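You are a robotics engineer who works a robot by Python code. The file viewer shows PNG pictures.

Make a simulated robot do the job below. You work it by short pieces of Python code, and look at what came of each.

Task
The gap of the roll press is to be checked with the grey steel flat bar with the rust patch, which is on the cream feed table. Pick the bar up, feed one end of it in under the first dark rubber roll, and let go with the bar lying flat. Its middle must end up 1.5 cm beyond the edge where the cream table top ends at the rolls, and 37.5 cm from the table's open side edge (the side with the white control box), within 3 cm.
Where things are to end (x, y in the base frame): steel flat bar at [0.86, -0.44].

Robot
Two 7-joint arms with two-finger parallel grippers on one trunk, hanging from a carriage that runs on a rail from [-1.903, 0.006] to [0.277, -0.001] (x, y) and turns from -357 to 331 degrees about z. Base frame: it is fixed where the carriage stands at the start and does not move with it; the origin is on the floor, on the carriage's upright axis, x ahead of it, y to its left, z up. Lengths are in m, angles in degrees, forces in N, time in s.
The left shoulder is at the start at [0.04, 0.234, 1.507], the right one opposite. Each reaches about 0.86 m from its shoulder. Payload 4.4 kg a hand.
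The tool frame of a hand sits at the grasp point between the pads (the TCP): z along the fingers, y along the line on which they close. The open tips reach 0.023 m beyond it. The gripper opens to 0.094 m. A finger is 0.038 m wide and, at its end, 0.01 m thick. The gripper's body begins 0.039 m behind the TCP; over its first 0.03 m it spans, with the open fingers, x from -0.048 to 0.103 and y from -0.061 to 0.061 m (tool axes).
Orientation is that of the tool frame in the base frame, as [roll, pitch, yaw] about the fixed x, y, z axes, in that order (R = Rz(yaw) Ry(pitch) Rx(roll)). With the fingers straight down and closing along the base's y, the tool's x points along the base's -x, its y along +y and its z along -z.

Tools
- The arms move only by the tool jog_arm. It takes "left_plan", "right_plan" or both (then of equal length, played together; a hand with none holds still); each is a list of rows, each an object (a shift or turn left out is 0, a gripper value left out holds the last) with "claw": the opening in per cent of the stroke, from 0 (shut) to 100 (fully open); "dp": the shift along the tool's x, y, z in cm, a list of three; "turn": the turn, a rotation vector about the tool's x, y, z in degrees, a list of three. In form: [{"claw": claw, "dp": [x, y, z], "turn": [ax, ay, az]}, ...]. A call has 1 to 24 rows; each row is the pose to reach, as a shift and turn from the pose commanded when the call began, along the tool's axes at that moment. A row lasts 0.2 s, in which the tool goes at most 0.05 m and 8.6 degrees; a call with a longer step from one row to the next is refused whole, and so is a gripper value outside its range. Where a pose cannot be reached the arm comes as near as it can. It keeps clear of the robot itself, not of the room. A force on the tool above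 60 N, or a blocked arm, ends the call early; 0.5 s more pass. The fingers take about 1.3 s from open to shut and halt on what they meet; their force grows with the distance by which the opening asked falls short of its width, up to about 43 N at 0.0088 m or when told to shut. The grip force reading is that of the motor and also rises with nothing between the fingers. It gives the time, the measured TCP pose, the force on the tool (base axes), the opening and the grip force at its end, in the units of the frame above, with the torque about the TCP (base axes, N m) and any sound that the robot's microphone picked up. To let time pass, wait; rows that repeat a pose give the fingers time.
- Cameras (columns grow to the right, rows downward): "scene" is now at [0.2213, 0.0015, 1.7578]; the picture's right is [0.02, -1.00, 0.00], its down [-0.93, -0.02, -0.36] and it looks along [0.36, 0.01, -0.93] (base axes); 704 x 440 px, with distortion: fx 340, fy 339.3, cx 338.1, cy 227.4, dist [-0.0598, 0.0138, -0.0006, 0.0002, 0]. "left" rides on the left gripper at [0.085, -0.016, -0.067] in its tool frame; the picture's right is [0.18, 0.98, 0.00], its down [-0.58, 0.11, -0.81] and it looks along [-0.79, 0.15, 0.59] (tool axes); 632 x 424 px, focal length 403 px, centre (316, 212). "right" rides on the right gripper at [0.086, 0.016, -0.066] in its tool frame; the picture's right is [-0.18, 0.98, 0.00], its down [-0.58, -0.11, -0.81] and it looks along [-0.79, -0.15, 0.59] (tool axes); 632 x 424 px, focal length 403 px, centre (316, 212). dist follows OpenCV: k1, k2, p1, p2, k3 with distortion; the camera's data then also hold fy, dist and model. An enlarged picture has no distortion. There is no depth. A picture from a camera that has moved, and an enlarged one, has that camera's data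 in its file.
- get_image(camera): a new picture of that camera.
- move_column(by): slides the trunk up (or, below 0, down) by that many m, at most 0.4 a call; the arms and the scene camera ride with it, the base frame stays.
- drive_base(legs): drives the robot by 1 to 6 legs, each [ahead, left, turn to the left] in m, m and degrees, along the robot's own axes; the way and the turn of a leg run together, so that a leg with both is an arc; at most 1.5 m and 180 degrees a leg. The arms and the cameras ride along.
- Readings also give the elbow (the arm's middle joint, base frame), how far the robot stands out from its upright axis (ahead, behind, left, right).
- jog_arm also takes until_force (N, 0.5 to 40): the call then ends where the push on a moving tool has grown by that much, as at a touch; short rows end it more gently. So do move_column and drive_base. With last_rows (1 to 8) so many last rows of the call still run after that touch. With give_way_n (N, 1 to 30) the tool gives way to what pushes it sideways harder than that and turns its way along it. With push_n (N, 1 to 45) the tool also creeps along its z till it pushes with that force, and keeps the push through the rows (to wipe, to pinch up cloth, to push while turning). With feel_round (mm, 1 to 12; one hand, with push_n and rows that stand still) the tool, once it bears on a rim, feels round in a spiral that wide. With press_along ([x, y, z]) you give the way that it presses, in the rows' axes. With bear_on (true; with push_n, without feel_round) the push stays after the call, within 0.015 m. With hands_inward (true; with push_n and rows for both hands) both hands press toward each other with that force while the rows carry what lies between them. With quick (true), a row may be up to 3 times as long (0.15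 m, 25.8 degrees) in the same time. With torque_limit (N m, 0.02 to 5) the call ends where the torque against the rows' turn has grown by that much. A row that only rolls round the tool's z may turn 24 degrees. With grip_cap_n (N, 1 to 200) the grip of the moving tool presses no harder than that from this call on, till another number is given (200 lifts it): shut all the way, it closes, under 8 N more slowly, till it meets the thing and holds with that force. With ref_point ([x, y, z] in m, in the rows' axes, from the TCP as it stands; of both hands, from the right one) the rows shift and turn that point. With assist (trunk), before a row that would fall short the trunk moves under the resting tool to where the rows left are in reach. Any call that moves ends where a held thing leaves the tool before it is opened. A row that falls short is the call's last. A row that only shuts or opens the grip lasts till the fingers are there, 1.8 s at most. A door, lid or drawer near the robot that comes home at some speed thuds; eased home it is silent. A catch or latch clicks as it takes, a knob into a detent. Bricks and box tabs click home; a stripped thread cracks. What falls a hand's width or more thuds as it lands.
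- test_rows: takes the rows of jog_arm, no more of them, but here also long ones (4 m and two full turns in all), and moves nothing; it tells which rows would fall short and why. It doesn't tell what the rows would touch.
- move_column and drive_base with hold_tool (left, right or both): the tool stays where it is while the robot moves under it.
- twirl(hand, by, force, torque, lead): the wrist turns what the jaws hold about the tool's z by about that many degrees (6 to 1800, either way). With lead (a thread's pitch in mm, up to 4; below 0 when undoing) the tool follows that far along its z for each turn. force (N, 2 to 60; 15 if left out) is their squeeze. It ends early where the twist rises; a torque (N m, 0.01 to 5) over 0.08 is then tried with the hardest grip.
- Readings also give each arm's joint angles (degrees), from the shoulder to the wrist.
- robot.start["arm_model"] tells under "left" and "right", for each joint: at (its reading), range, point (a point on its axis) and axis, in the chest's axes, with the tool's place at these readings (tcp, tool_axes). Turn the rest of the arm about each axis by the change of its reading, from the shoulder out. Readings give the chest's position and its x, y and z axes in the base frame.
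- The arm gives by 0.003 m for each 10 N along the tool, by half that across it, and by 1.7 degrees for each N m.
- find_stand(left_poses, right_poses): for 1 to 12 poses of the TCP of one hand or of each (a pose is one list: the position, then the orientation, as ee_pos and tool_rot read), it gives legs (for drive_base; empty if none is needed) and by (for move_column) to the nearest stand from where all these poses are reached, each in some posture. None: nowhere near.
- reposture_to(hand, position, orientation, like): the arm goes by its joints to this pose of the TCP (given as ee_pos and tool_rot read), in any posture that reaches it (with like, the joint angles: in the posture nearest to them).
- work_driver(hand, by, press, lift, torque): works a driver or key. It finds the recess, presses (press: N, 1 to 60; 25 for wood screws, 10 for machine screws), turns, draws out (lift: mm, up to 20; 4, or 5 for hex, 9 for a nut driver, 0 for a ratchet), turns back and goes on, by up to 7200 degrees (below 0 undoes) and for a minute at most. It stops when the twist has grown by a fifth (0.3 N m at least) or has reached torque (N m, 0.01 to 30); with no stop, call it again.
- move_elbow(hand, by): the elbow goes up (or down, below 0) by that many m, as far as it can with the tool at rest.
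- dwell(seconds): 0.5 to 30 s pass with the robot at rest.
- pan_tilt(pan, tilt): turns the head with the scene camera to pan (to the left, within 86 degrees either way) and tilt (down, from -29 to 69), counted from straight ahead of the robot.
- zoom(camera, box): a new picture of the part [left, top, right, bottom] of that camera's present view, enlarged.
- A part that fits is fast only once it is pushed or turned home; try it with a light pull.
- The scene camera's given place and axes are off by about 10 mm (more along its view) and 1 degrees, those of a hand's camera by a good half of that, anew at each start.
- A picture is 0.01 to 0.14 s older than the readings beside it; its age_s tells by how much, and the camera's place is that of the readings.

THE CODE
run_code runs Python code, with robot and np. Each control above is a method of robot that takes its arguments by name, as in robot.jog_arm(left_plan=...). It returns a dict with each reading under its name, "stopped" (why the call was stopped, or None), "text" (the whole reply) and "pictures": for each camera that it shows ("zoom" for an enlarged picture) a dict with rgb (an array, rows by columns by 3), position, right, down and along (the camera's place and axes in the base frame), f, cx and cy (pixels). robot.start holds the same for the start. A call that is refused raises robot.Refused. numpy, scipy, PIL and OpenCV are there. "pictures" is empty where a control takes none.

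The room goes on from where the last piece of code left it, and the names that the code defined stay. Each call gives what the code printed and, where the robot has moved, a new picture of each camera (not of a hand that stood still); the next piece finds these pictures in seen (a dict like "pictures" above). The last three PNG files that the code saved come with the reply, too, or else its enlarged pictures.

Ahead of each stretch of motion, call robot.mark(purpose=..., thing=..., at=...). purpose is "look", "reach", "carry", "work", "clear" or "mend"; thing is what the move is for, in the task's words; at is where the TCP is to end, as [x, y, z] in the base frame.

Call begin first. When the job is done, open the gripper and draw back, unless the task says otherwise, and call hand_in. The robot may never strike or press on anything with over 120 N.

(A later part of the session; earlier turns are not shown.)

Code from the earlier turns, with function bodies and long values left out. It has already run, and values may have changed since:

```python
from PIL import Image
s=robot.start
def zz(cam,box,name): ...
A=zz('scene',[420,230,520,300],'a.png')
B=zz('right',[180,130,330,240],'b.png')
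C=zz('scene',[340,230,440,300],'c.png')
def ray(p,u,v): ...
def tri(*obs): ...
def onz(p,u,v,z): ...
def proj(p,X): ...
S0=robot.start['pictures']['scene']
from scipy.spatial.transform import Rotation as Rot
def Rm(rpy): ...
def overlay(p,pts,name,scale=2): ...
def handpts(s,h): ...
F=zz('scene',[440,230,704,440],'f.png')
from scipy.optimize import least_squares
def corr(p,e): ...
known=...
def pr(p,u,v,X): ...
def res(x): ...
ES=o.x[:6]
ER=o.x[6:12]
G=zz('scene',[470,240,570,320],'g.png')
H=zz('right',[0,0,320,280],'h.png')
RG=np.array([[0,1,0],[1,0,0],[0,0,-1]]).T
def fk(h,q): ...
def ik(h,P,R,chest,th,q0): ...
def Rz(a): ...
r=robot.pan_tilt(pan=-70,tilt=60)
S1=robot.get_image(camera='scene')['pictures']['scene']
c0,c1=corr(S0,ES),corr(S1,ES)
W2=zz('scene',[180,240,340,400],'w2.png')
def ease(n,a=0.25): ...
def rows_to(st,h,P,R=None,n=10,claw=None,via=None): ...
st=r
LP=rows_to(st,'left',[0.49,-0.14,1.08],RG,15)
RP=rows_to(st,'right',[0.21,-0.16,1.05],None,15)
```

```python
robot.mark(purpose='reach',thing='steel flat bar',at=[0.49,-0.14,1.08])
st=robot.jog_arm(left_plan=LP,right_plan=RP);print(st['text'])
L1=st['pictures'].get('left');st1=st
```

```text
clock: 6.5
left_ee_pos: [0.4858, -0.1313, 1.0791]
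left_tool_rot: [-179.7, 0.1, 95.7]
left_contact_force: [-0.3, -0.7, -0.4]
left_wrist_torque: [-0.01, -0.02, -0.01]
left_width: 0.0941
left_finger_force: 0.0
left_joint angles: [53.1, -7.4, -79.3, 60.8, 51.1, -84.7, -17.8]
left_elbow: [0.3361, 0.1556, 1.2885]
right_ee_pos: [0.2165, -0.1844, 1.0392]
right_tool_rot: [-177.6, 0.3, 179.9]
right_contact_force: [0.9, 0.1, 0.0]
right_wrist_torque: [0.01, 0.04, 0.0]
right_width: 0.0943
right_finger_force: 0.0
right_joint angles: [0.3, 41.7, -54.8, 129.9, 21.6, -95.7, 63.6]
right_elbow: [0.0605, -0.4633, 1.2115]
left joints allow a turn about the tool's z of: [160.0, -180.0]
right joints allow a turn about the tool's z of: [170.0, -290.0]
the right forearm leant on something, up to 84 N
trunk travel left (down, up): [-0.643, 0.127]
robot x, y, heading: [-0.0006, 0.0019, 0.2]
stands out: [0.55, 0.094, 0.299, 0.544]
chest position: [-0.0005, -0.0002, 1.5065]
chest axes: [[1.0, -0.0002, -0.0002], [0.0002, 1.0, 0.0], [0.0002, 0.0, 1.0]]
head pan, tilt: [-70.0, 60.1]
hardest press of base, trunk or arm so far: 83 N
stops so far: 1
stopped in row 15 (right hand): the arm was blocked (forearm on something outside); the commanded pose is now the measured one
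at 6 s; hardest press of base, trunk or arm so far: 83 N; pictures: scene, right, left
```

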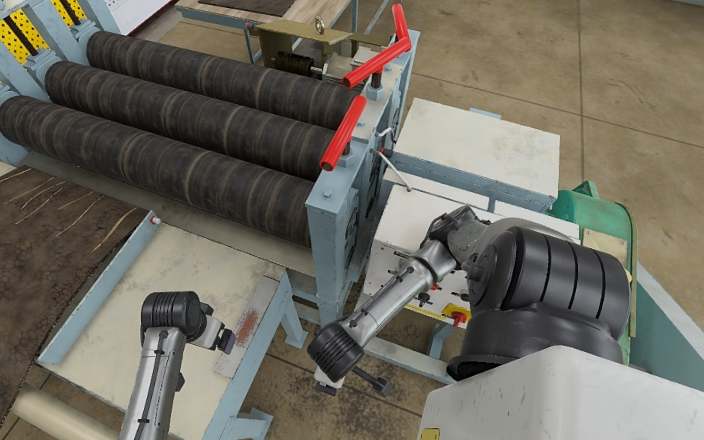

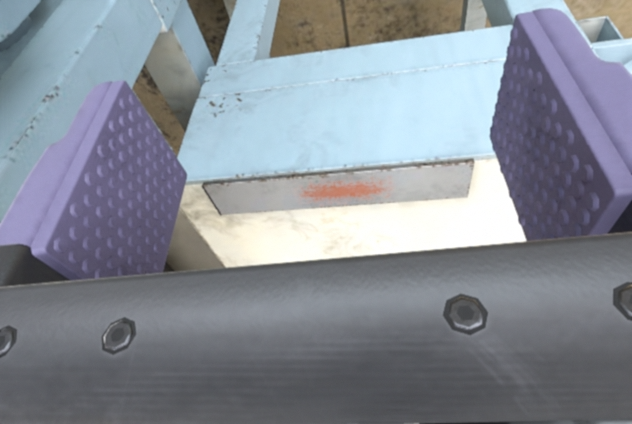

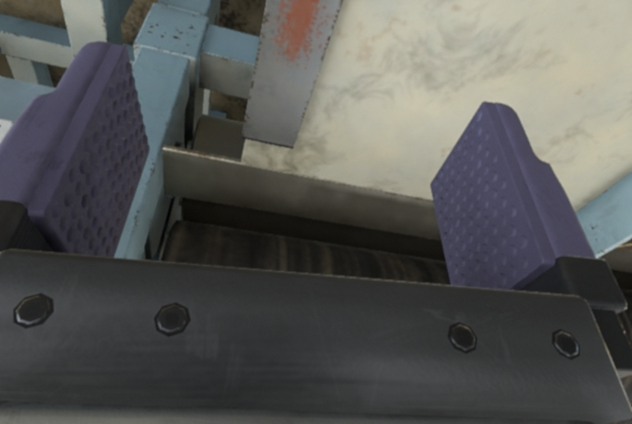

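```python
S2=st['pictures']['scene'];R1=st['pictures']['right']
W3=zz('scene',[520,160,704,420],'w3.png')
LZ1=zz('left',[140,100,380,280],'lz1.png')
W4=zz('scene',[350,190,510,340],'w4.png')
print([p.round(3)+[0,0,1.507] for p in fk('right',st['right_joint angles'])[2]])
for uv in [(372,243),(578,227),(390,183),(585,228),(627,240)]:
    print(uv,[onz(c1,*uv,z)[:2].round(3).tolist() for z in (1.0,1.1,1.15)])
```

```text
Traceback (most recent call last):
  File "code11", line 2, in <module>
    S2=st['pictures']['scene'];R1=st['pictures']['right']
       ~~~~~~~~~~~~~~^^^^^^^^^
KeyError: 'scene'
at 6 s; hardest press of base, trunk or arm so far: 83 N; pictures: none, as the robot has not moved
```

```python
S2=seen['scene'];R1=seen['right'];L1=seen['left']
W3=zz('scene',[520,160,704,420],'w3.png')
LZ1=zz('left',[140,100,380,280],'lz1.png')
W4=zz('scene',[350,190,510,340],'w4.png')
print([p.round(3)+[0,0,1.507] for p in fk('right',st['right_joint angles'])[2]])
for uv in [(372,243),(578,227),(390,183),(585,228),(627,240)]:
    print(uv,[onz(c1,*uv,z)[:2].round(3).tolist() for z in (1.0,1.1,1.15)])
```

```text
[array([ 0.04 , -0.161,  1.507]), array([ 0.04 , -0.234,  1.507]), array([ 0.04 , -0.309,  1.423]), array([ 0.06 , -0.464,  1.211]), array([ 0.117, -0.375,  1.188]), array([ 0.215, -0.177,  1.203]), array([ 0.215, -0.179,  1.148])]
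(372, 243) [[0.235, -0.505], [0.228, -0.45], [0.225, -0.423]]
(578, 227) [[-0.294, -0.757], [-0.233, -0.67], [-0.203, -0.627]]
(390, 183) [[0.245, -0.715], [0.237, -0.634], [0.233, -0.593]]
(585, 228) [[-0.313, -0.761], [-0.25, -0.674], [-0.219, -0.63]]
(627, 240) [[-0.429, -0.763], [-0.351, -0.676], [-0.312, -0.632]]
at 6 s; hardest press of base, trunk or arm so far: 83 N; pictures: w3.png, lz1.png, w4.png
```

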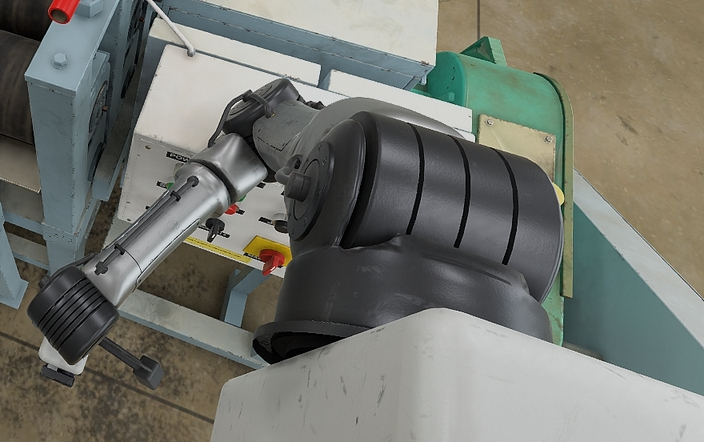

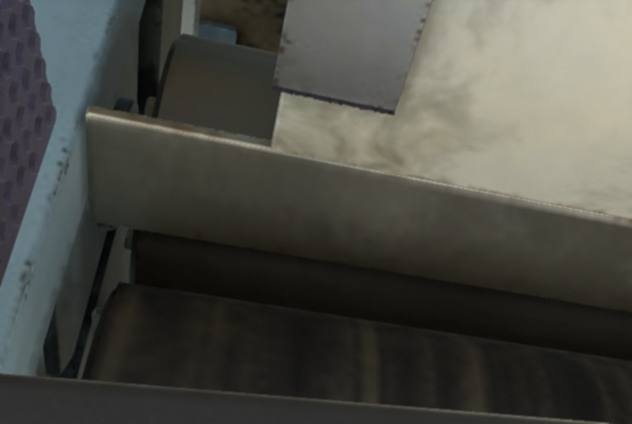

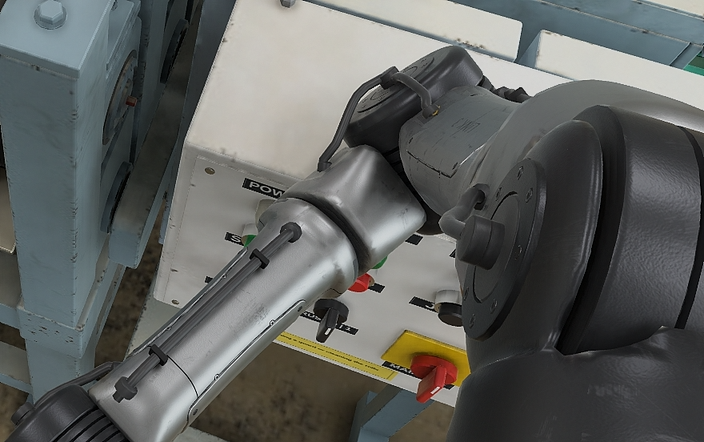

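```python
robot.mark(purpose='mend',thing='lift the right elbow off the white control box',at=[0.2165,-0.1844,1.109])
st=robot.move_column(by=0.07);print(st['text'])
W5=zz('scene',[350,190,510,340],'w5.png')
LZ2=zz('left',[160,60,400,240],'lz2.png')
```

```text
clock: 7.9
left_ee_pos: [0.4875, -0.1321, 1.1492]
left_tool_rot: [-179.7, 0.1, 95.6]
left_contact_force: [0.5, -0.6, 0.0]
left_wrist_torque: [-0.02, 0.02, 0.0]
left_width: 0.0941
left_finger_force: 0.1
left_joint angles: [53.0, -7.5, -79.1, 60.7, 50.9, -84.7, -17.9]
left_elbow: [0.3384, 0.1543, 1.3619]
right_ee_pos: [0.2148, -0.183, 1.1098]
right_tool_rot: [-177.6, 0.3, -180.0]
right_contact_force: [-0.3, -0.2, -1.0]
right_wrist_torque: [0.01, 0.02, 0.02]
right_width: 0.0943
right_finger_force: 0.1
right_joint angles: [0.3, 41.7, -54.8, 129.8, 21.5, -95.6, 63.6]
right_elbow: [0.0611, -0.4649, 1.278]
the right forearm leant on something, up to 6 N
trunk travel left (down, up): [-0.713, 0.057]
robot x, y, heading: [-0.0005, 0.0019, 0.2]
stands out: [0.55, 0.094, 0.299, 0.544]
chest position: [-0.0005, 0.0006, 1.5781]
chest axes: [[1.0, 0.0, -0.0001], [0.0, 1.0, 0.0001], [0.0001, -0.0001, 1.0]]
head pan, tilt: [-70.0, 60.1]
hardest press of base, trunk or arm so far: 83 N
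stops so far: 1
at 8 s; hardest press of base, trunk or arm so far: 83 N; pictures: scene, right, left, w5.png, lz2.png
```

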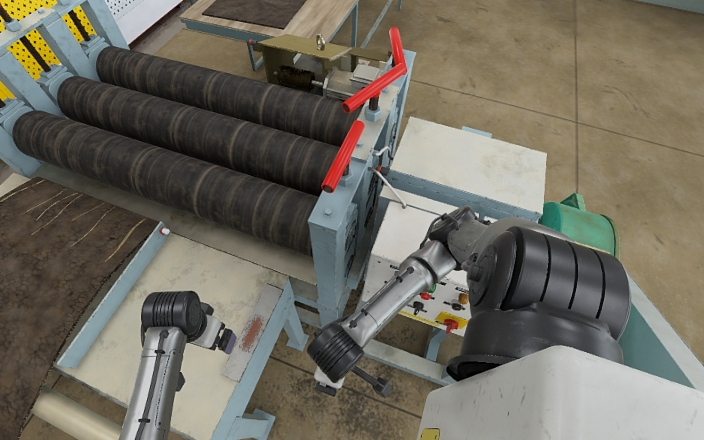

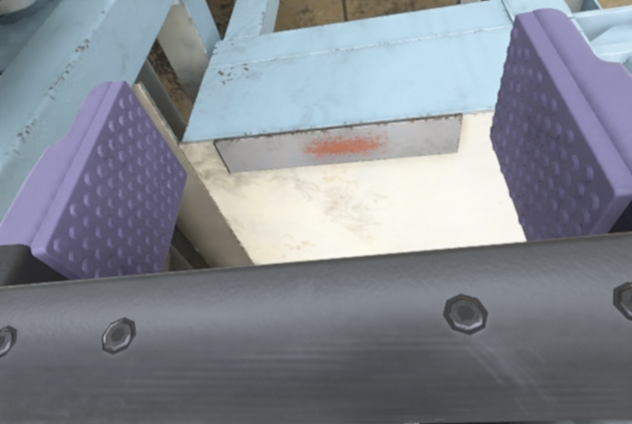

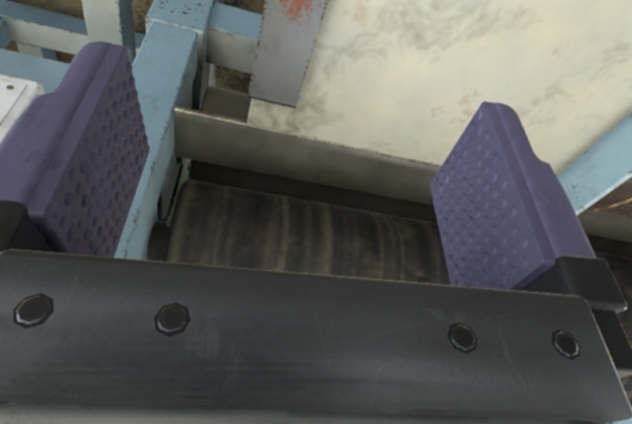

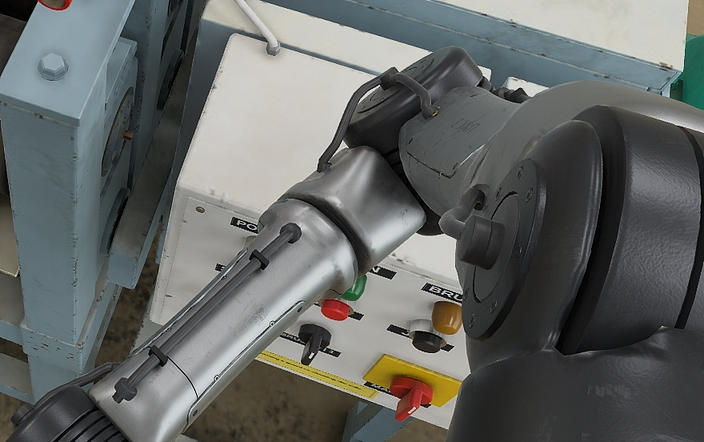

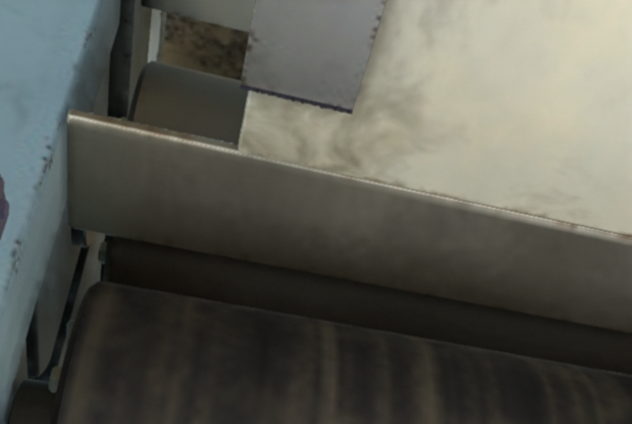

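```python
S3=seen['scene'];R2=seen['right'];L2=seen['left']
c2,c3=corr(S2,ES),corr(S3,ES)
print('green lug',tri((c2,589,181),(c3,578,193)))
print('cream top corner',tri((c2,560,135),(c3,546,152)))
print('box top corner',tri((corr(W4,ES),185,145),(corr(W5,ES),177,184)))
print('main switch tip',tri((corr(W4,ES),421,402),(corr(W5,ES),400,421)))
print('frame corner',tri((corr(W4,ES),79,70),(corr(W5,ES),78,120)))
RZ1=zz('right',[140,90,290,190],'rz1.png');RZ2=zz('right',[370,80,520,180],'rz2.png')
W6=zz('scene',[190,265,330,395],'w6.png')
```

```text
green lug (array([-0.418 , -1.0953,  0.8642]), [0.0011, 0.0011])
cream top corner (array([-0.1627, -0.9375,  1.1388]), [0.0016, 0.0016])
box top corner (array([ 0.2267, -0.4614,  1.0971]), [0.0, 0.0])
main switch tip (array([-0.044 , -0.4036,  0.8747]), [0.0005, 0.0005])
frame corner (array([ 0.3077, -0.4309,  1.2075]), [0.0002, 0.0002])
at 8 s; hardest press of base, trunk or arm so far: 83 N; pictures: rz1.png, rz2.png, w6.png
```

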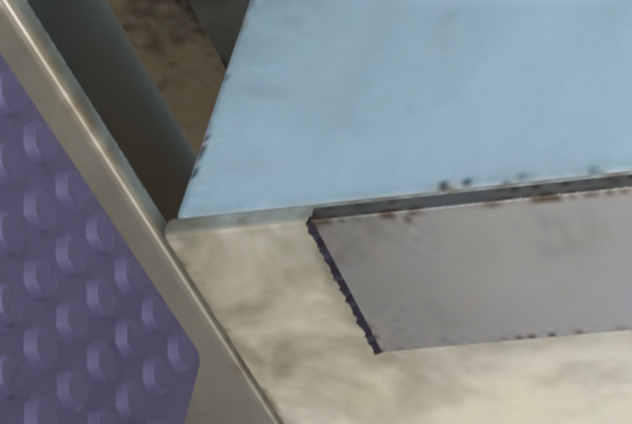

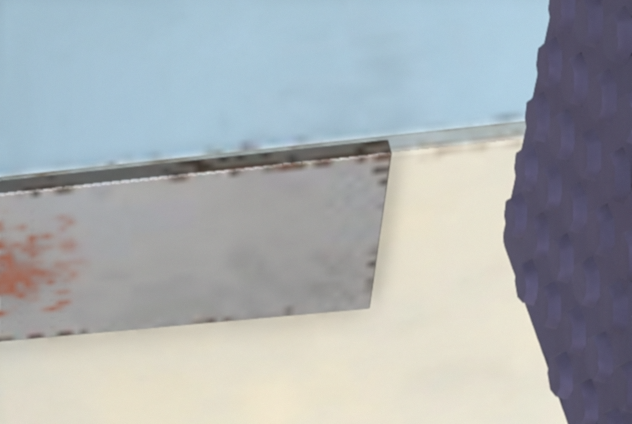

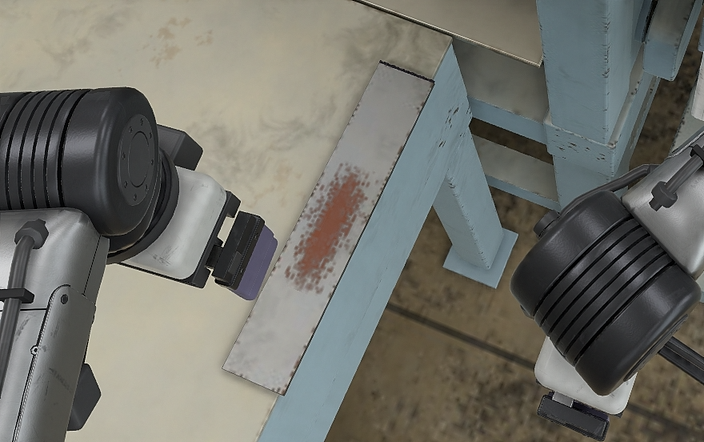

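```python
OBS={'NR':[('s',A,321,304),('r',B,301,227),('r',RZ1,308,222),('l',LZ1,274,89),('l',LZ2,242,88),('s',W2,411,111),('s',W6,435,81)],
'FR':[('s',A,310,182),('r',B,364,362),('r',RZ1,375,353),('l',LZ1,395,113),('l',LZ2,353,112),('s',W2,366,94),('s',W6,381,60)],
'NL':[('s',C,181,285),('r',RZ2,391,152),('s',W2,279,380),('s',W6,284,393)],
'FL':[('r',RZ2,370,308),('s',W2,228,357),('s',W6,223,368)],
'TC':[('s',A,420,299),('r',B,125,238),('r',RZ1,168,233),('s',G,132,204),('s',W2,428,73),('s',W6,452,37),('l',LZ1,271,146),('l',LZ2,238,150)],
'PC':[('s',G,160,379),('r',H,233,180),('l',LZ1,87,113),('l',LZ2,69,116),('s',W2,505,98),('s',W6,543,64)]}
def bundle():
    global E,PT
    names=list(OBS)
    def res(x):
        e={'s':x[:6],'r':x[6:12],'l':x[12:18]};X=dict(zip(names,x[18:].reshape(-1,3)));r=[]
        r+=list(e['s'][:3]/[.01,.01,.014])+list(e['s'][3:]/.017)
        for k in 'rl': r+=list(e[k][:3]/.005)+list(e[k][3:]/.01)
        for p,P,u,v,sg in known: r+=list(pr(corr(p,e['s']),u,v,P)/(sg*1.5))
        for n in names:
            for k,p,u,v in OBS[n]: r+=list(pr(corr(p,e[k]),u,v,X[n])/.001)
        for n in ('FR','NL','FL'): r.append((X[n][2]-X['NR'][2])/.0005)
        return np.array(r)
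    x0=np.r_[ES,ER,np.zeros(6),np.concatenate([tri(*[o[1:] for o in OBS[n]])[0] for n in names])]
    o=least_squares(res,x0);x=o.x;E={'s':x[:6],'r':x[6:12],'l':x[12:18]};PT=dict(zip(names,x[18:].reshape(-1,3)))
    sd=np.sqrt(np.diag(np.linalg.inv(o.jac.T@o.jac)))
    print('cost',o.cost)
    for k in E: print(k,E[k][:3].round(4),np.degrees(E[k][3:]).round(2))
    for n,d in zip(names,sd[18:].reshape(-1,3)): print(n,PT[n].round(4),d.round(4))
bundle()
def onx(p,u,v,x):
    o,d=ray(p,u,v);return (o+d*(x-o[0])/d[0]).round(4)
print('thick',onx(corr(RZ2,E['r']),391,152,PT['NL'][0]),onx(corr(RZ2,E['r']),388,140,PT['NL'][0]))
TAN=[('l',LZ1,300,309,1),('l',LZ1,600,355,1),('l',LZ2,300,315,1),('l',LZ2,600,368,1),('s',G,309,150,1),('s',F,447,65,-1),('s',S0,578,200,-1),('s',S1,230,156,-1)]
def rollfit():
    def f(c):
        r=[]
        for k,p,u,v,sg in TAN:
            o,d=ray(corr(p,E[k]),u,v);d=d[1:]/np.linalg.norm(d[1:]);w=c[:2]-o[1:]
            r.append(abs(w[0]*d[1]-w[1]*d[0])-c[2])
        return r
    o=least_squares(f,[-.58,.92,.096]);print('roll y,z,r',o.x.round(4),o.fun.round(4))
rollfit()
print('plate far edge',onz(corr(LZ2,E['l']),300,271,PT['PC'][2]),onz(corr(LZ1,E['l']),300,258,PT['PC'][2]),onz(corr(G,E['s']),294,150,PT['PC'][2]))
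```

```text
cost 18.692304001352955
s [ 0.0091 -0.0162 -0.018 ] [ 0.64  0.17 -0.63]
r [-0.0029  0.0027  0.0094] [-0.29  0.04 -0.19]
l [ 0.0006  0.0043 -0.0007] [-0.2  -0.02  0.1 ]
NR [ 0.4713 -0.3793  0.8113] [0.0022 0.0024 0.0045]
FR [ 0.5307 -0.3799  0.8113] [0.0025 0.0025 0.0045]
NL [ 0.4718 -0.0781  0.8113] [0.0018 0.0016 0.0045]
FL [ 0.5312 -0.078   0.8114] [0.0021 0.0019 0.0045]
TC [ 0.4764 -0.4299  0.8033] [0.0024 0.0027 0.0046]
PC [ 0.3816 -0.4357  0.7991] [0.002  0.0026 0.0048]
thick [ 0.4718 -0.0776  0.8106] [ 0.4718 -0.0776  0.8058]
roll y,z,r [-0.58    0.9156  0.0949] [-0.0005  0.0003 -0.0004  0.0003  0.0003 -0.0024 -0.0003  0.0027]
plate far edge [ 0.5311 -0.5281  0.7991] [ 0.5062 -0.5291  0.7991] [ 0.5118 -0.5261  0.7991]
at 8 s; hardest press of base, trunk or arm so far: 83 N; pictures: none, as the robot has not moved
```

```python
def leg_to(st,x,th):
    x0,y0,h0=st['robot x, y, heading'];d=np.array([x-x0,(0.0-0.0032*x)-y0,0]);dt=th-h0
    k=1 if abs(dt)<1e-3 else np.radians(dt/2)/np.sin(np.radians(dt/2))
    v=Rz(-h0-dt/2)@d*k;return [float(v[0]),float(v[1]),float(dt)]
robot.mark(purpose='reach',thing='steel flat bar',at=[0.50,-0.20,1.149])
st=robot.drive_base(legs=[leg_to(st,0.035,-7.8)]);print(st['text'])
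if st['stopped'] is None and 'leant' not in st['text']:
    lg=leg_to(st,0.268,-80);print(lg)
    st=robot.drive_base(legs=[lg],hold_tool='left');print(st['text'])
```

```text
clock: 9.2
left_ee_pos: [0.4969, -0.1967, 1.15]
left_tool_rot: [-179.7, 0.2, 87.7]
left_contact_force: [0.3, -0.2, 0.4]
left_wrist_torque: [-0.01, -0.02, -0.02]
left_width: 0.0941
left_finger_force: 0.2
left_joint angles: [53.0, -7.5, -79.1, 60.7, 50.9, -84.7, -17.9]
left_elbow: [0.3902, 0.1054, 1.3615]
right_ee_pos: [0.2227, -0.2116, 1.1086]
right_tool_rot: [-177.6, 0.4, 172.0]
right_contact_force: [-0.3, -0.2, -0.1]
right_wrist_torque: [0.04, -0.05, 0.0]
right_width: 0.0943
right_finger_force: 0.1
right_joint angles: [0.3, 41.7, -54.8, 129.8, 21.5, -95.6, 63.6]
right_elbow: [0.0291, -0.4689, 1.2827]
trunk travel left (down, up): [-0.714, 0.056]
robot x, y, heading: [0.0382, 0.0022, -7.8]
stands out: [0.55, 0.094, 0.299, 0.544]
chest position: [0.0349, 0.0007, 1.5774]
chest axes: [[0.9903, -0.1392, 0.0], [0.1392, 0.9903, 0.0001], [0.0, -0.0001, 1.0]]
head pan, tilt: [-70.0, 60.1]
hardest press of base, trunk or arm so far: 83 N
stops so far: 1
[0.17933489649056825, 0.16804007880266467, -72.2]
clock: 19.8
left_ee_pos: [0.5022, -0.1956, 1.1486]
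left_tool_rot: [-179.6, 0.2, 88.2]
left_contact_force: [0.4, -0.2, -0.3]
left_wrist_torque: [-0.05, -0.02, -0.01]
left_width: 0.0941
left_finger_force: 0.0
left_joint angles: [15.4, 50.4, -66.0, 134.5, 33.0, -90.9, 60.4]
left_elbow: [0.7865, -0.0284, 1.3284]
right_ee_pos: [0.1243, -0.246, 1.1094]
right_tool_rot: [-177.6, 0.3, 100.6]
right_contact_force: [-0.9, -1.1, 1.1]
right_wrist_torque: [0.0, 0.02, 0.02]
right_width: 0.0943
right_finger_force: 0.1
right_joint angles: [0.3, 41.7, -54.8, 129.7, 21.5, -95.5, 63.6]
right_elbow: [-0.1801, -0.1439, 1.2803]
trunk travel left (down, up): [-0.714, 0.056]
robot x, y, heading: [0.2652, -0.0035, -79.8]
stands out: [0.284, 0.094, 0.581, 0.544]
chest position: [0.2637, -0.0015, 1.5766]
chest axes: [[0.1826, -0.9832, 0.0], [0.9832, 0.1826, -0.0001], [0.0001, 0.0, 1.0]]
head pan, tilt: [-70.0, 60.1]
hardest press of base, trunk or arm so far: 83 N
stops so far: 1
at 20 s; hardest press of base, trunk or arm so far: 83 N; pictures: scene, right, left
```

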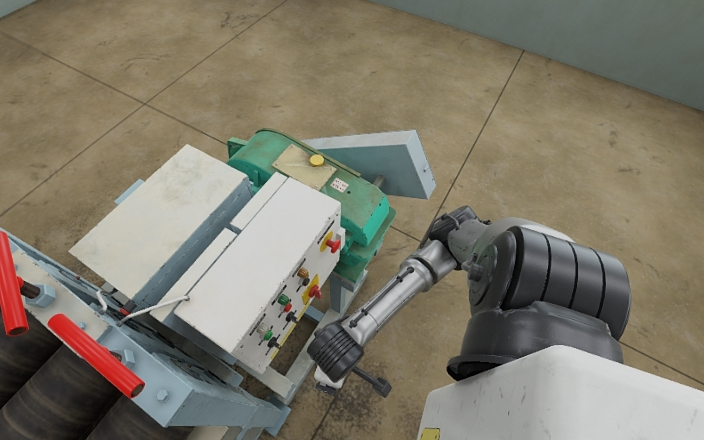

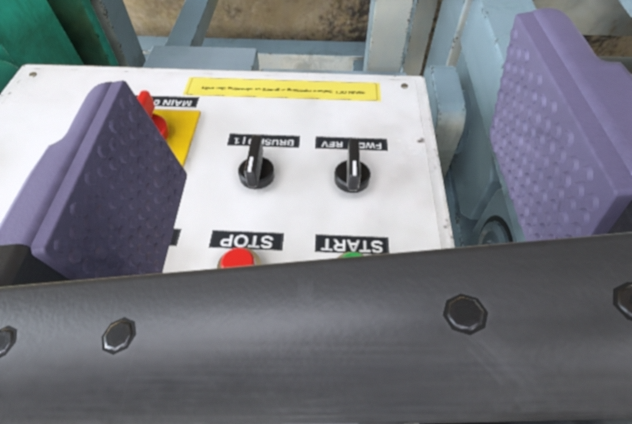

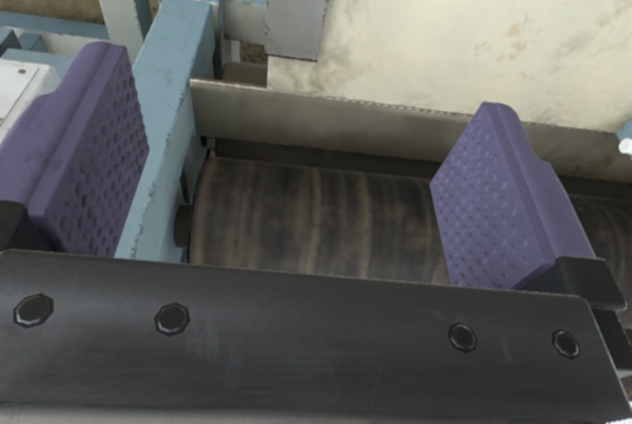

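```python
L3=seen['left'];LZ3=zz('left',[180,20,420,200],'lz3.png')
robot.mark(purpose='reach',thing='steel flat bar',at=[0.502,-0.196,0.92])
robot.pan_tilt(pan=50,tilt=58)
st=robot.move_column(by=-0.23);print(st['text'])
```

```text
clock: 25.5
left_ee_pos: [0.5032, -0.1948, 0.9204]
left_tool_rot: [-179.6, 0.2, 88.2]
left_contact_force: [-1.1, 1.4, -0.4]
left_wrist_torque: [-0.01, -0.01, 0.01]
left_width: 0.0941
left_finger_force: 0.1
left_joint angles: [15.4, 50.4, -66.0, 134.6, 33.0, -91.0, 60.5]
left_elbow: [0.7833, -0.0266, 1.102]
right_ee_pos: [0.1237, -0.2471, 0.8801]
right_tool_rot: [-177.6, 0.3, 100.6]
right_contact_force: [0.3, 0.0, 0.1]
right_wrist_torque: [0.01, 0.01, 0.0]
right_width: 0.0943
right_finger_force: 0.1
right_joint angles: [0.2, 41.7, -54.7, 129.7, 21.4, -95.5, 63.5]
right_elbow: [-0.178, -0.1412, 1.0514]
trunk travel left (down, up): [-0.484, 0.286]
robot x, y, heading: [0.2652, -0.0035, -79.8]
stands out: [0.284, 0.094, 0.581, 0.544]
chest position: [0.2657, -0.001, 1.3472]
chest axes: [[0.1826, -0.9832, 0.0], [0.9832, 0.1826, 0.0], [0.0, 0.0, 1.0]]
head pan, tilt: [50.0, 57.9]
hardest press of base, trunk or arm so far: 83 N
stops so far: 1
at 26 s; hardest press of base, trunk or arm so far: 83 N; pictures: scene, right, left, lz3.png
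```

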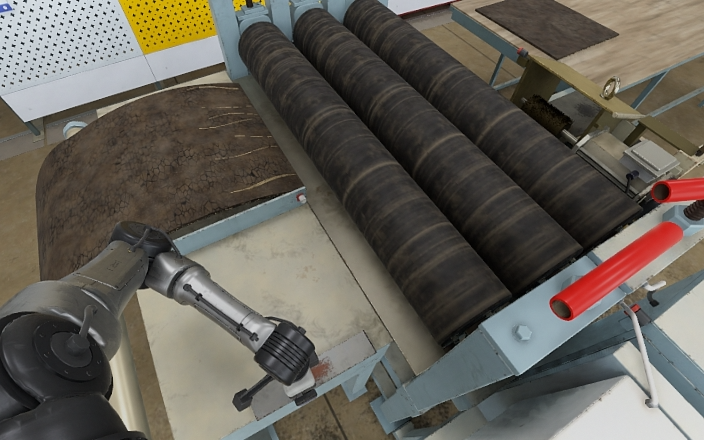

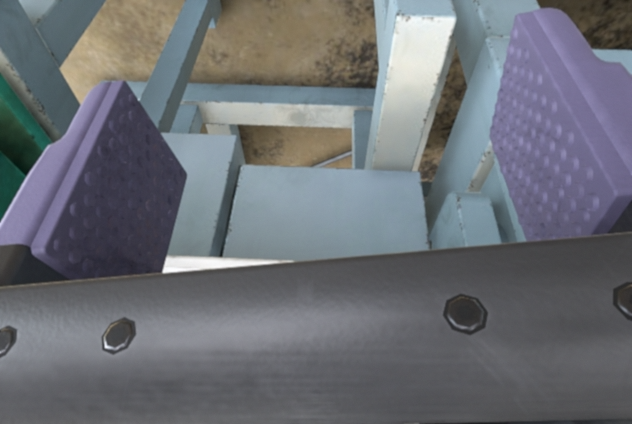

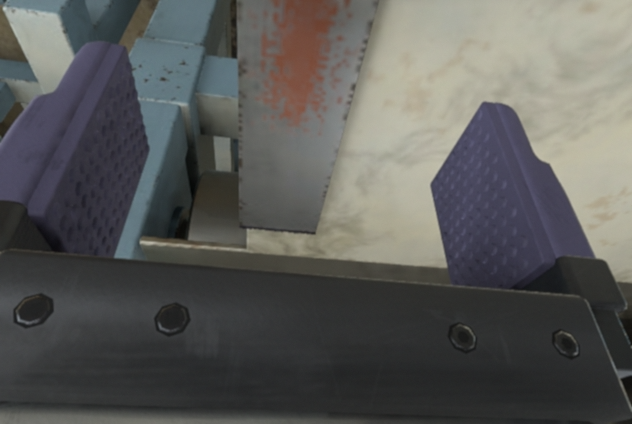

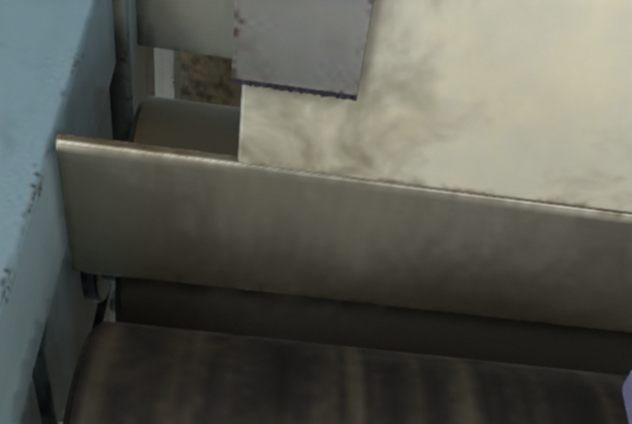

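```python
L4=seen['left'];S4=seen['scene']
LZ4=zz('left',[130,150,340,290],'lz4.png')
W7=zz('scene',[330,260,530,400],'w7.png')
W8=zz('scene',[260,140,480,300],'w8.png')
for nm,p in (('lz4.png',LZ4),('w7.png',W7),('w8.png',W8)): overlay(p,[],nm)
```

```text
at 26 s; hardest press of base, trunk or arm so far: 83 N; pictures: lz4.png, w7.png, w8.png
```

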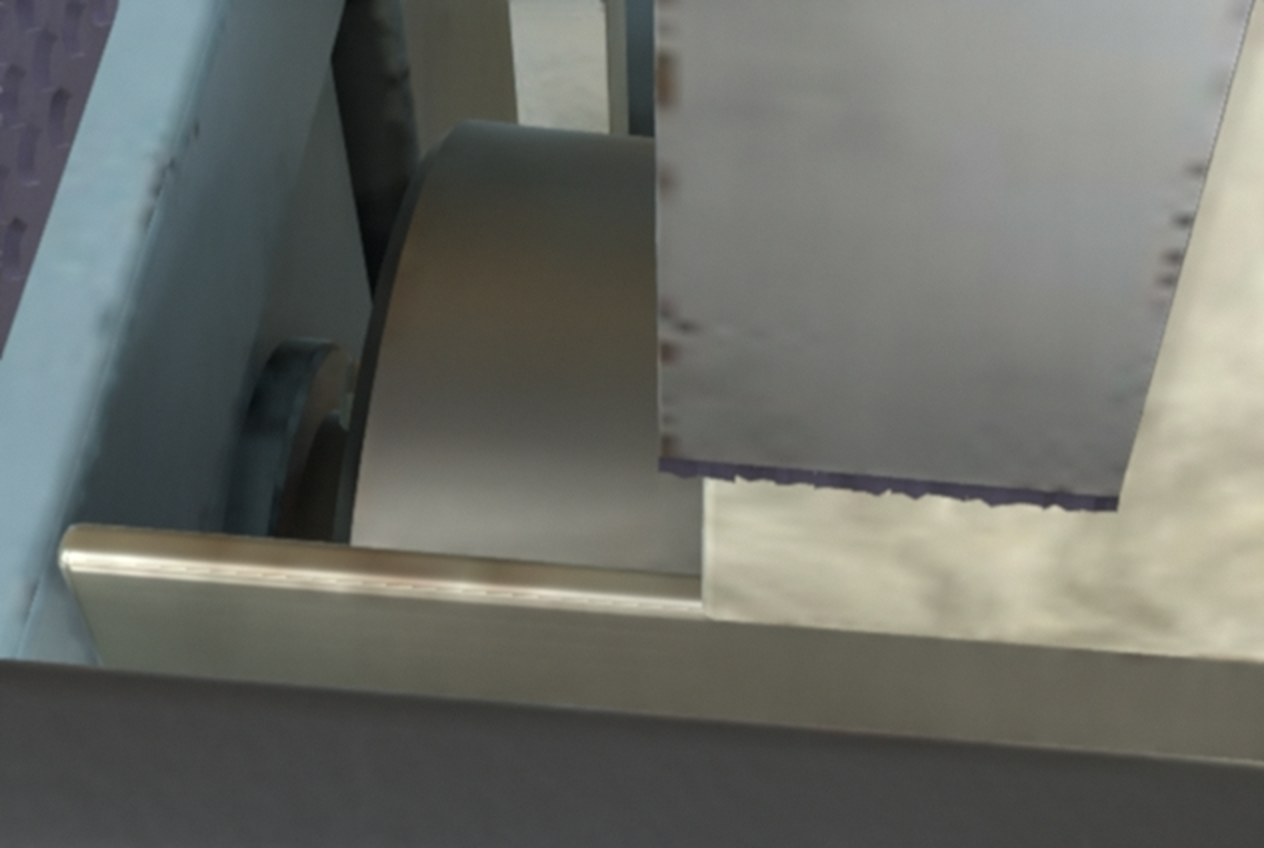

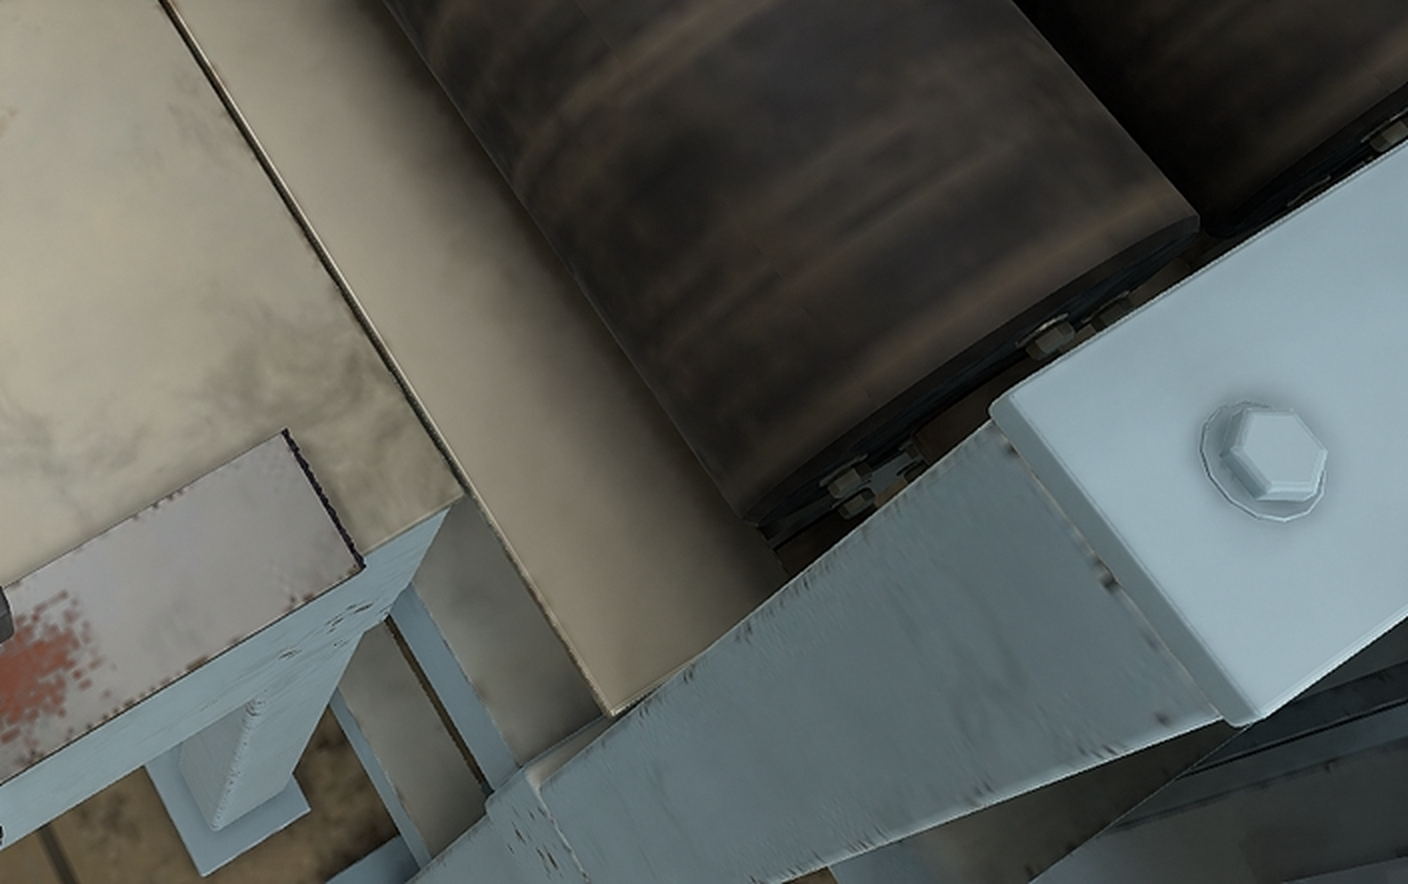

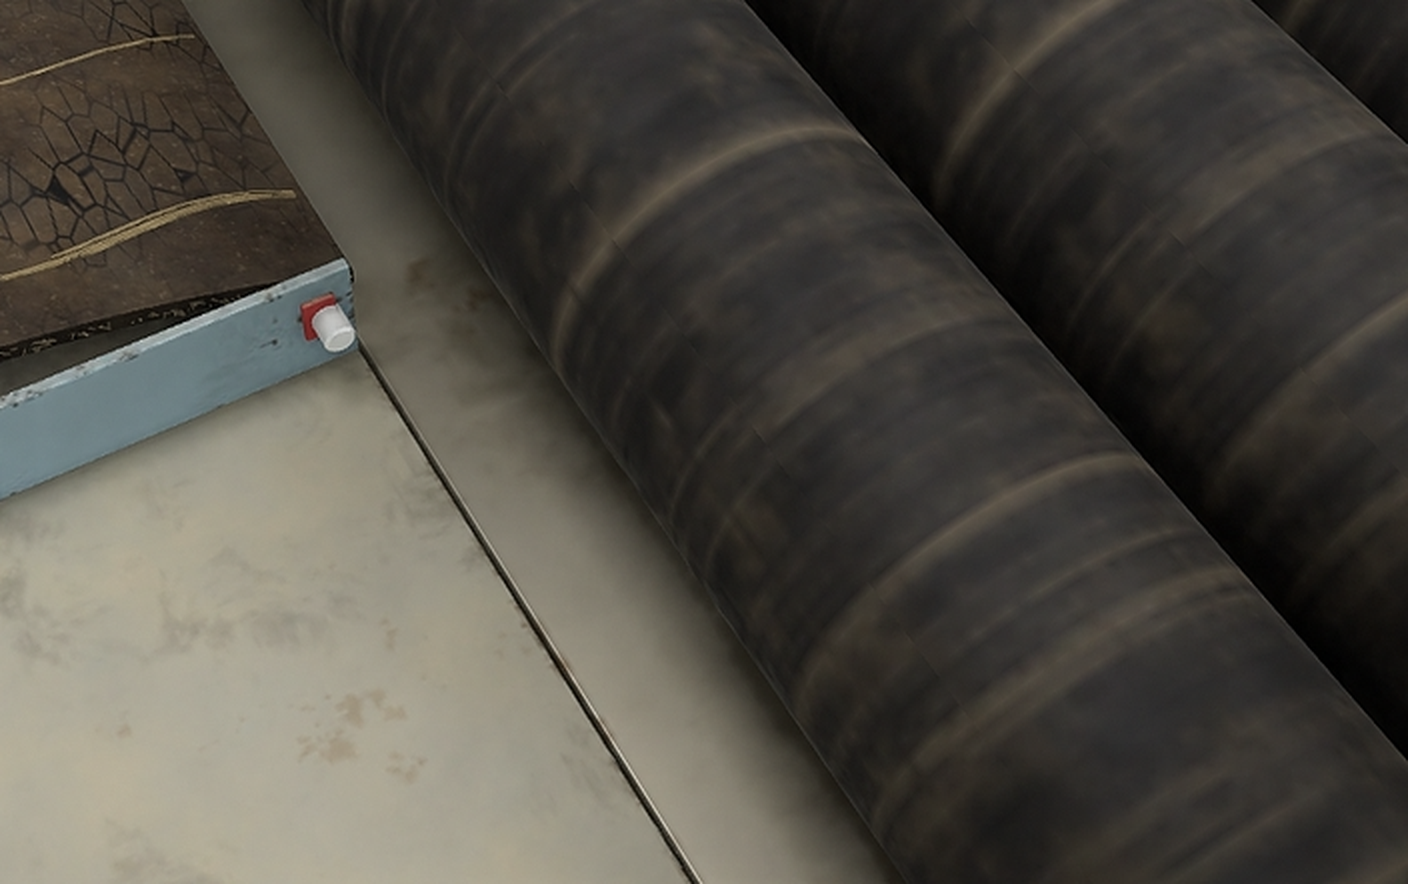

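```python
OBS['NR']+=[('l',LZ3,233,84),('l',LZ4,330,235),('s',W7,182.5,284)]
OBS['FR']+=[('l',LZ3,356,99),('l',LZ4,558.5,255),('s',W7,143.5,214.5)]
OBS['TC']+=[('l',LZ3,238,163),('l',LZ4,352,309),('s',W7,232,247)]
OBS['PC']+=[('l',LZ3,56,145),('l',LZ4,30,281),('s',W7,306,357)]
bundle()
TAN=TAN[:5]+[('l',LZ3,300,343,1),('l',LZ3,600,372,1),('s',W7,192,0,1),('s',W7,370,259,1),('s',W7,507,0,-1),('s',W7,599,108,-1),('s',W8,450,441,1),('s',W8,373,0,-1),('s',W8,703,380,-1),('s',W8,151,0,1)]
rollfit()
zt=PT['NR'][2]-.005
cw=corr(W8,E['s']);print('fence',onz(cw,178,175,zt),onz(cw,0,250,zt),'edge',onz(cw,347,441,zt),'knob',onz(cw,170,171,zt+.025))
cl=corr(L4,E['l']);print('bar edges',onz(cl,236,2,zt+.005),onz(cl,378,2,zt+.005))
print('finger tips proj',[np.round(proj(cl,X),1) for X in handpts(st,'left')[:4]])
```

```text
cost 30.825548743241022
s [ 0.0097 -0.016  -0.0196] [ 0.65  0.1  -0.67]
r [-0.0008  0.0067  0.0071] [-0.26 -0.02 -0.3 ]
l [ 0.0052  0.0028 -0.0017] [-0.66 -0.67  0.26]
NR [ 0.4701 -0.3769  0.8174] [0.001  0.0011 0.0035]
FR [ 0.5292 -0.3775  0.8174] [0.0011 0.0012 0.0035]
NL [ 0.4702 -0.0772  0.8174] [0.0011 0.0009 0.0035]
FL [ 0.5293 -0.0769  0.8175] [0.0014 0.001  0.0035]
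TC [ 0.4748 -0.427   0.8104] [0.001  0.0013 0.0035]
PC [ 0.3808 -0.4325  0.8062] [0.0009 0.0013 0.0036]
roll y,z,r [-0.5759  0.9233  0.0948] [ 0.0008  0.0008 -0.0001 -0.0004  0.0003 -0.0013 -0.0002 -0.0005  0.0001
  0.0004 -0.0009  0.0026  0.0011 -0.0006 -0.002 ]
fence [ 0.9422 -0.4268  0.8124] [ 0.9433 -0.2195  0.8124] edge [ 0.5892 -0.4291  0.8124] knob [ 0.9335 -0.4149  0.8374]
bar edges [ 0.4707 -0.1997  0.8174] [ 0.5305 -0.191   0.8174]
finger tips proj [array([480. , 106.4]), array([511.9, 111.1]), array([138.7,  56.1]), array([97.4, 50. ])]
at 26 s; hardest press of base, trunk or arm so far: 83 N; pictures: none, as the robot has not moved
```

```python
def show(st):
    print({k:st[k] for k in ('clock','left_ee_pos','left_tool_rot','left_contact_force','left_wrist_torque','left_width','left_finger_force','left_joint angles','left_elbow','stopped')})
    print([l for l in st['text'].split('\n') if not l.startswith(('left','right_','right j','clock','chest','trunk','robot x','stands','head'))])
GX,GY=0.5003,-0.202
robot.mark(purpose='reach',thing='steel flat bar',at=[GX,GY,0.833])
st=robot.jog_arm(left_plan=rows_to(st,'left',[GX,GY,0.845],RG,7,claw=82));show(st)
L5=st['pictures']['left'];Image.fromarray(L5['rgb']).save('l5.png')
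if st['stopped'] is None:
    st=robot.jog_arm(left_plan=[{'dp':[0,0,0.12*(i+1)]} for i in range(22)],until_force=3);show(st)
```

```text
{'clock': 27.2, 'left_ee_pos': [0.4986, -0.2015, 0.8416], 'left_tool_rot': [-179.7, 0.0, 89.5], 'left_contact_force': [0.5, 1.1, 1.2], 'left_wrist_torque': [-0.03, -0.02, -0.01], 'left_width': 0.077, 'left_finger_force': 0.0, 'left_joint angles': [12.2, 46.3, -67.8, 121.4, 28.1, -81.8, 57.8], 'left_elbow': [0.7605, -0.0199, 1.0774], 'stopped': None}
['hardest press of base, trunk or arm so far: 83 N', 'stops so far: 1']
Traceback (most recent call last):
  File "code20", line 8, in <module>
    L5=st['pictures']['left'];Image.fromarray(L5['rgb']).save('l5.png')
       ~~~~~~~~~~~~~~^^^^^^^^
KeyError: 'left'
at 27 s; hardest press of base, trunk or arm so far: 83 N; pictures: scene, left
```

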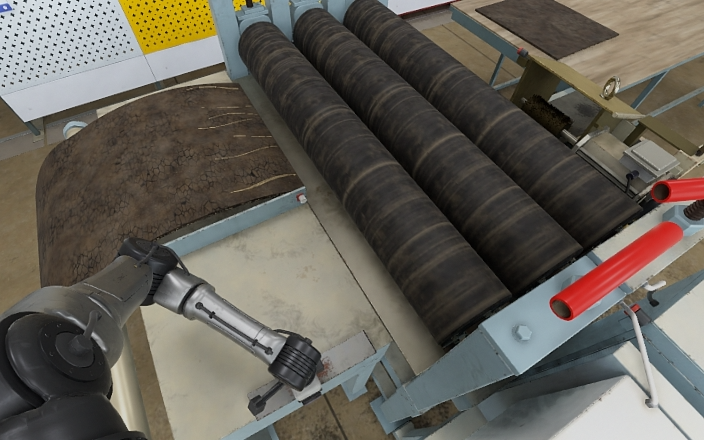

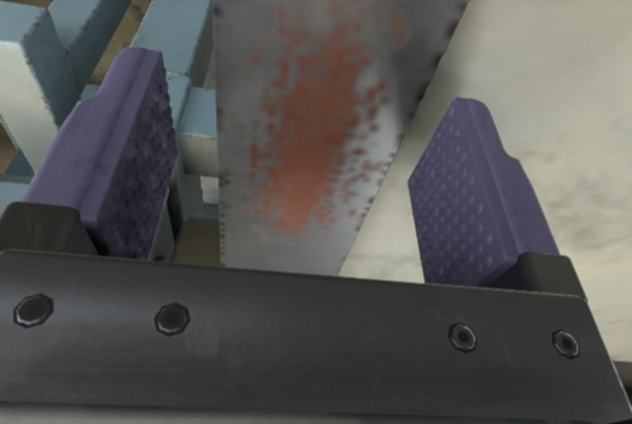

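```python
L5=seen['left'];cl=corr(L5,E['l'])
for z in (0.805,0.81,0.815):
    print(z,[onz(cl,*uv,z).tolist() for uv in [(213,3),(470,3),(220,262),(340,272)]])
st=robot.get_image(camera='left');print(st['text'])
```

```text
0.805 [[0.4695, -0.174, 0.805], [0.5367, -0.1626, 0.805], [0.4674, -0.3195, 0.805], [0.5354, -0.3192, 0.805]]
0.81 [[0.4703, -0.1713, 0.81], [0.5344, -0.1604, 0.81], [0.4683, -0.31, 0.81], [0.5332, -0.3097, 0.81]]
0.815 [[0.4712, -0.1686, 0.815], [0.5322, -0.1582, 0.815], [0.4693, -0.3006, 0.815], [0.531, -0.3002, 0.815]]
taken
at 27 s; hardest press of base, trunk or arm so far: 83 N; pictures: none, as the robot has not moved
```

```python
st=robot.jog_arm(left_plan=[{'dp':[0,min(0.2,0.05*(i+1)),0.1*(i+1)]} for i in range(16)],until_force=3.5);show(st)
```

```text
{'clock': 30.1, 'left_ee_pos': [0.5029, -0.201, 0.8333], 'left_tool_rot': [-179.7, 0.0, 89.5], 'left_contact_force': [-0.4, 0.6, -0.3], 'left_wrist_torque': [-0.03, 0.0, 0.0], 'left_width': 0.077, 'left_finger_force': 0.2, 'left_joint angles': [11.9, 46.1, -67.9, 119.8, 27.7, -80.4, 57.2], 'left_elbow': [0.7637, -0.0197, 1.0766], 'stopped': "stopped in row 12 (left hand): the force on the tool changed by as much as was asked; the commanded pose now lies on the row's line, as far along as the tool got"}
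['hardest press of base, trunk or arm so far: 83 N', 'stops so far: 1', "stopped in row 12 (left hand): the force on the tool changed by as much as was asked; the commanded pose now lies on the row's line, as far along as the tool got"]
at 30 s; hardest press of base, trunk or arm so far: 83 N; pictures: scene, left
```

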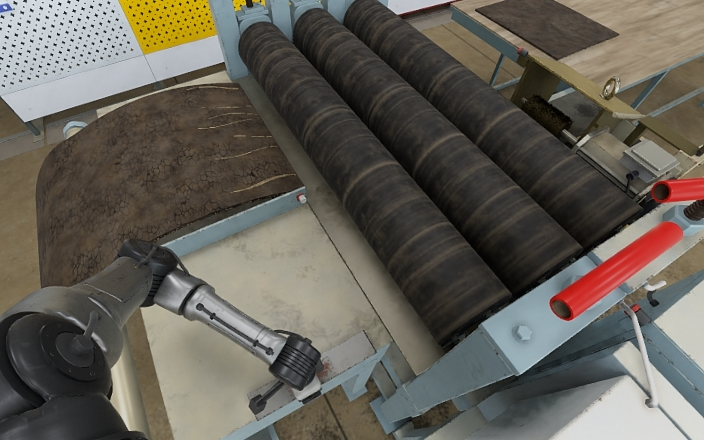

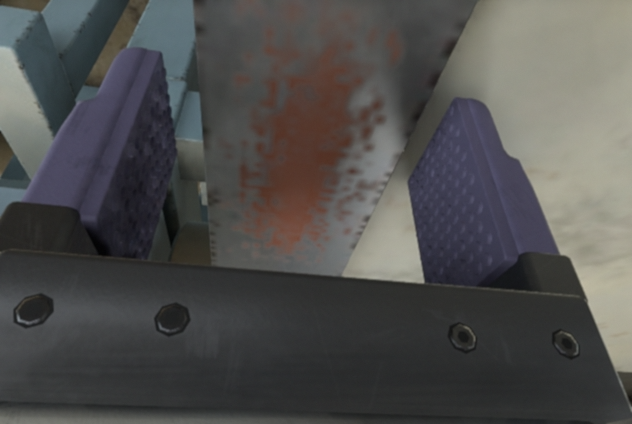

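```python
L6=seen['left'];cl=corr(L6,E['l'])
for z in (0.812,0.816):
    print(z,[onz(cl,*uv,z).tolist() for uv in [(194,3),(477,3),(211,262),(342,273)]])
robot.mark(purpose='reach',thing='steel flat bar',at=st['left_ee_pos'])
st=robot.jog_arm(left_plan=[{'claw':0}]);show(st)
```

```text
0.812 [[0.4706, -0.1667, 0.812], [0.5326, -0.1558, 0.812], [0.4692, -0.2893, 0.812], [0.5318, -0.2889, 0.812]]
0.816 [[0.4714, -0.1645, 0.816], [0.5308, -0.1541, 0.816], [0.4702, -0.2816, 0.816], [0.53, -0.2812, 0.816]]
{'clock': 31.4, 'left_ee_pos': [0.5032, -0.2008, 0.8333], 'left_tool_rot': [180.0, 0.0, 89.8], 'left_contact_force': [0.5, 0.2, 1.6], 'left_wrist_torque': [0.34, 0.18, -0.06], 'left_width': 0.06, 'left_finger_force': 42.5, 'left_joint angles': [11.8, 46.0, -67.8, 119.8, 27.5, -80.7, 57.4], 'left_elbow': [0.7597, -0.0233, 1.0745], 'stopped': None}
['hardest press of base, trunk or arm so far: 83 N', 'stops so far: 1']
at 31 s; hardest press of base, trunk or arm so far: 83 N; pictures: scene, left
```

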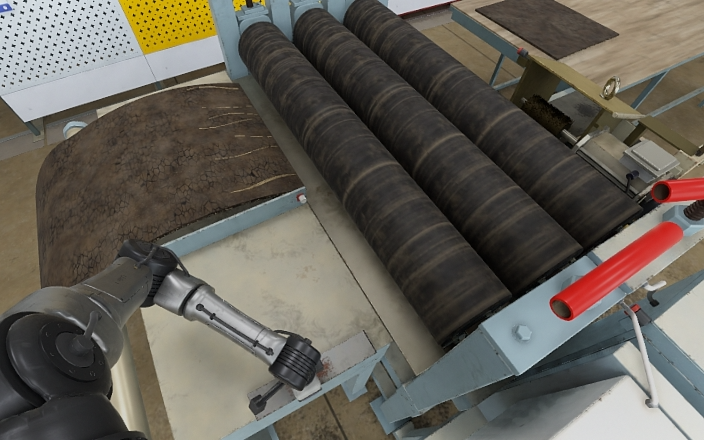

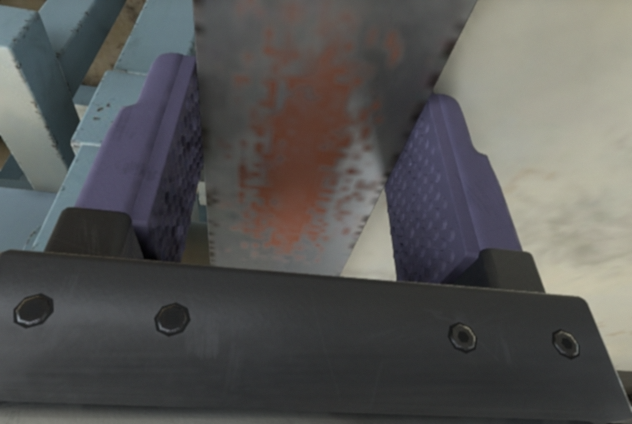

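```python
L7=seen['left'];stg=st
W9=zz('scene',[235,310,405,430],'w9.png')
robot.mark(purpose='carry',thing='steel flat bar',at=[0.54,-0.203,0.885])
st=robot.jog_arm(left_plan=rows_to(st,'left',[0.54,-0.203,0.885],None,8,via=[[0.5032,-0.2008,0.878]]));show(st)
W10=zz('scene',[225,290,405,420],'w10.png')
```

```text
{'clock': 33.5, 'left_ee_pos': [0.5375, -0.2038, 0.8859], 'left_tool_rot': [179.8, -0.2, 90.0], 'left_contact_force': [-0.1, -0.5, -8.5], 'left_wrist_torque': [0.22, 0.0, 0.02], 'left_width': 0.06, 'left_finger_force': 42.0, 'left_joint angles': [13.3, 53.5, -63.9, 127.8, 33.7, -83.2, 56.5], 'left_elbow': [0.795, -0.0149, 1.1092], 'stopped': None}
['hardest press of base, trunk or arm so far: 83 N', 'stops so far: 1']
at 33 s; hardest press of base, trunk or arm so far: 83 N; pictures: scene, left, w9.png, w10.png
```

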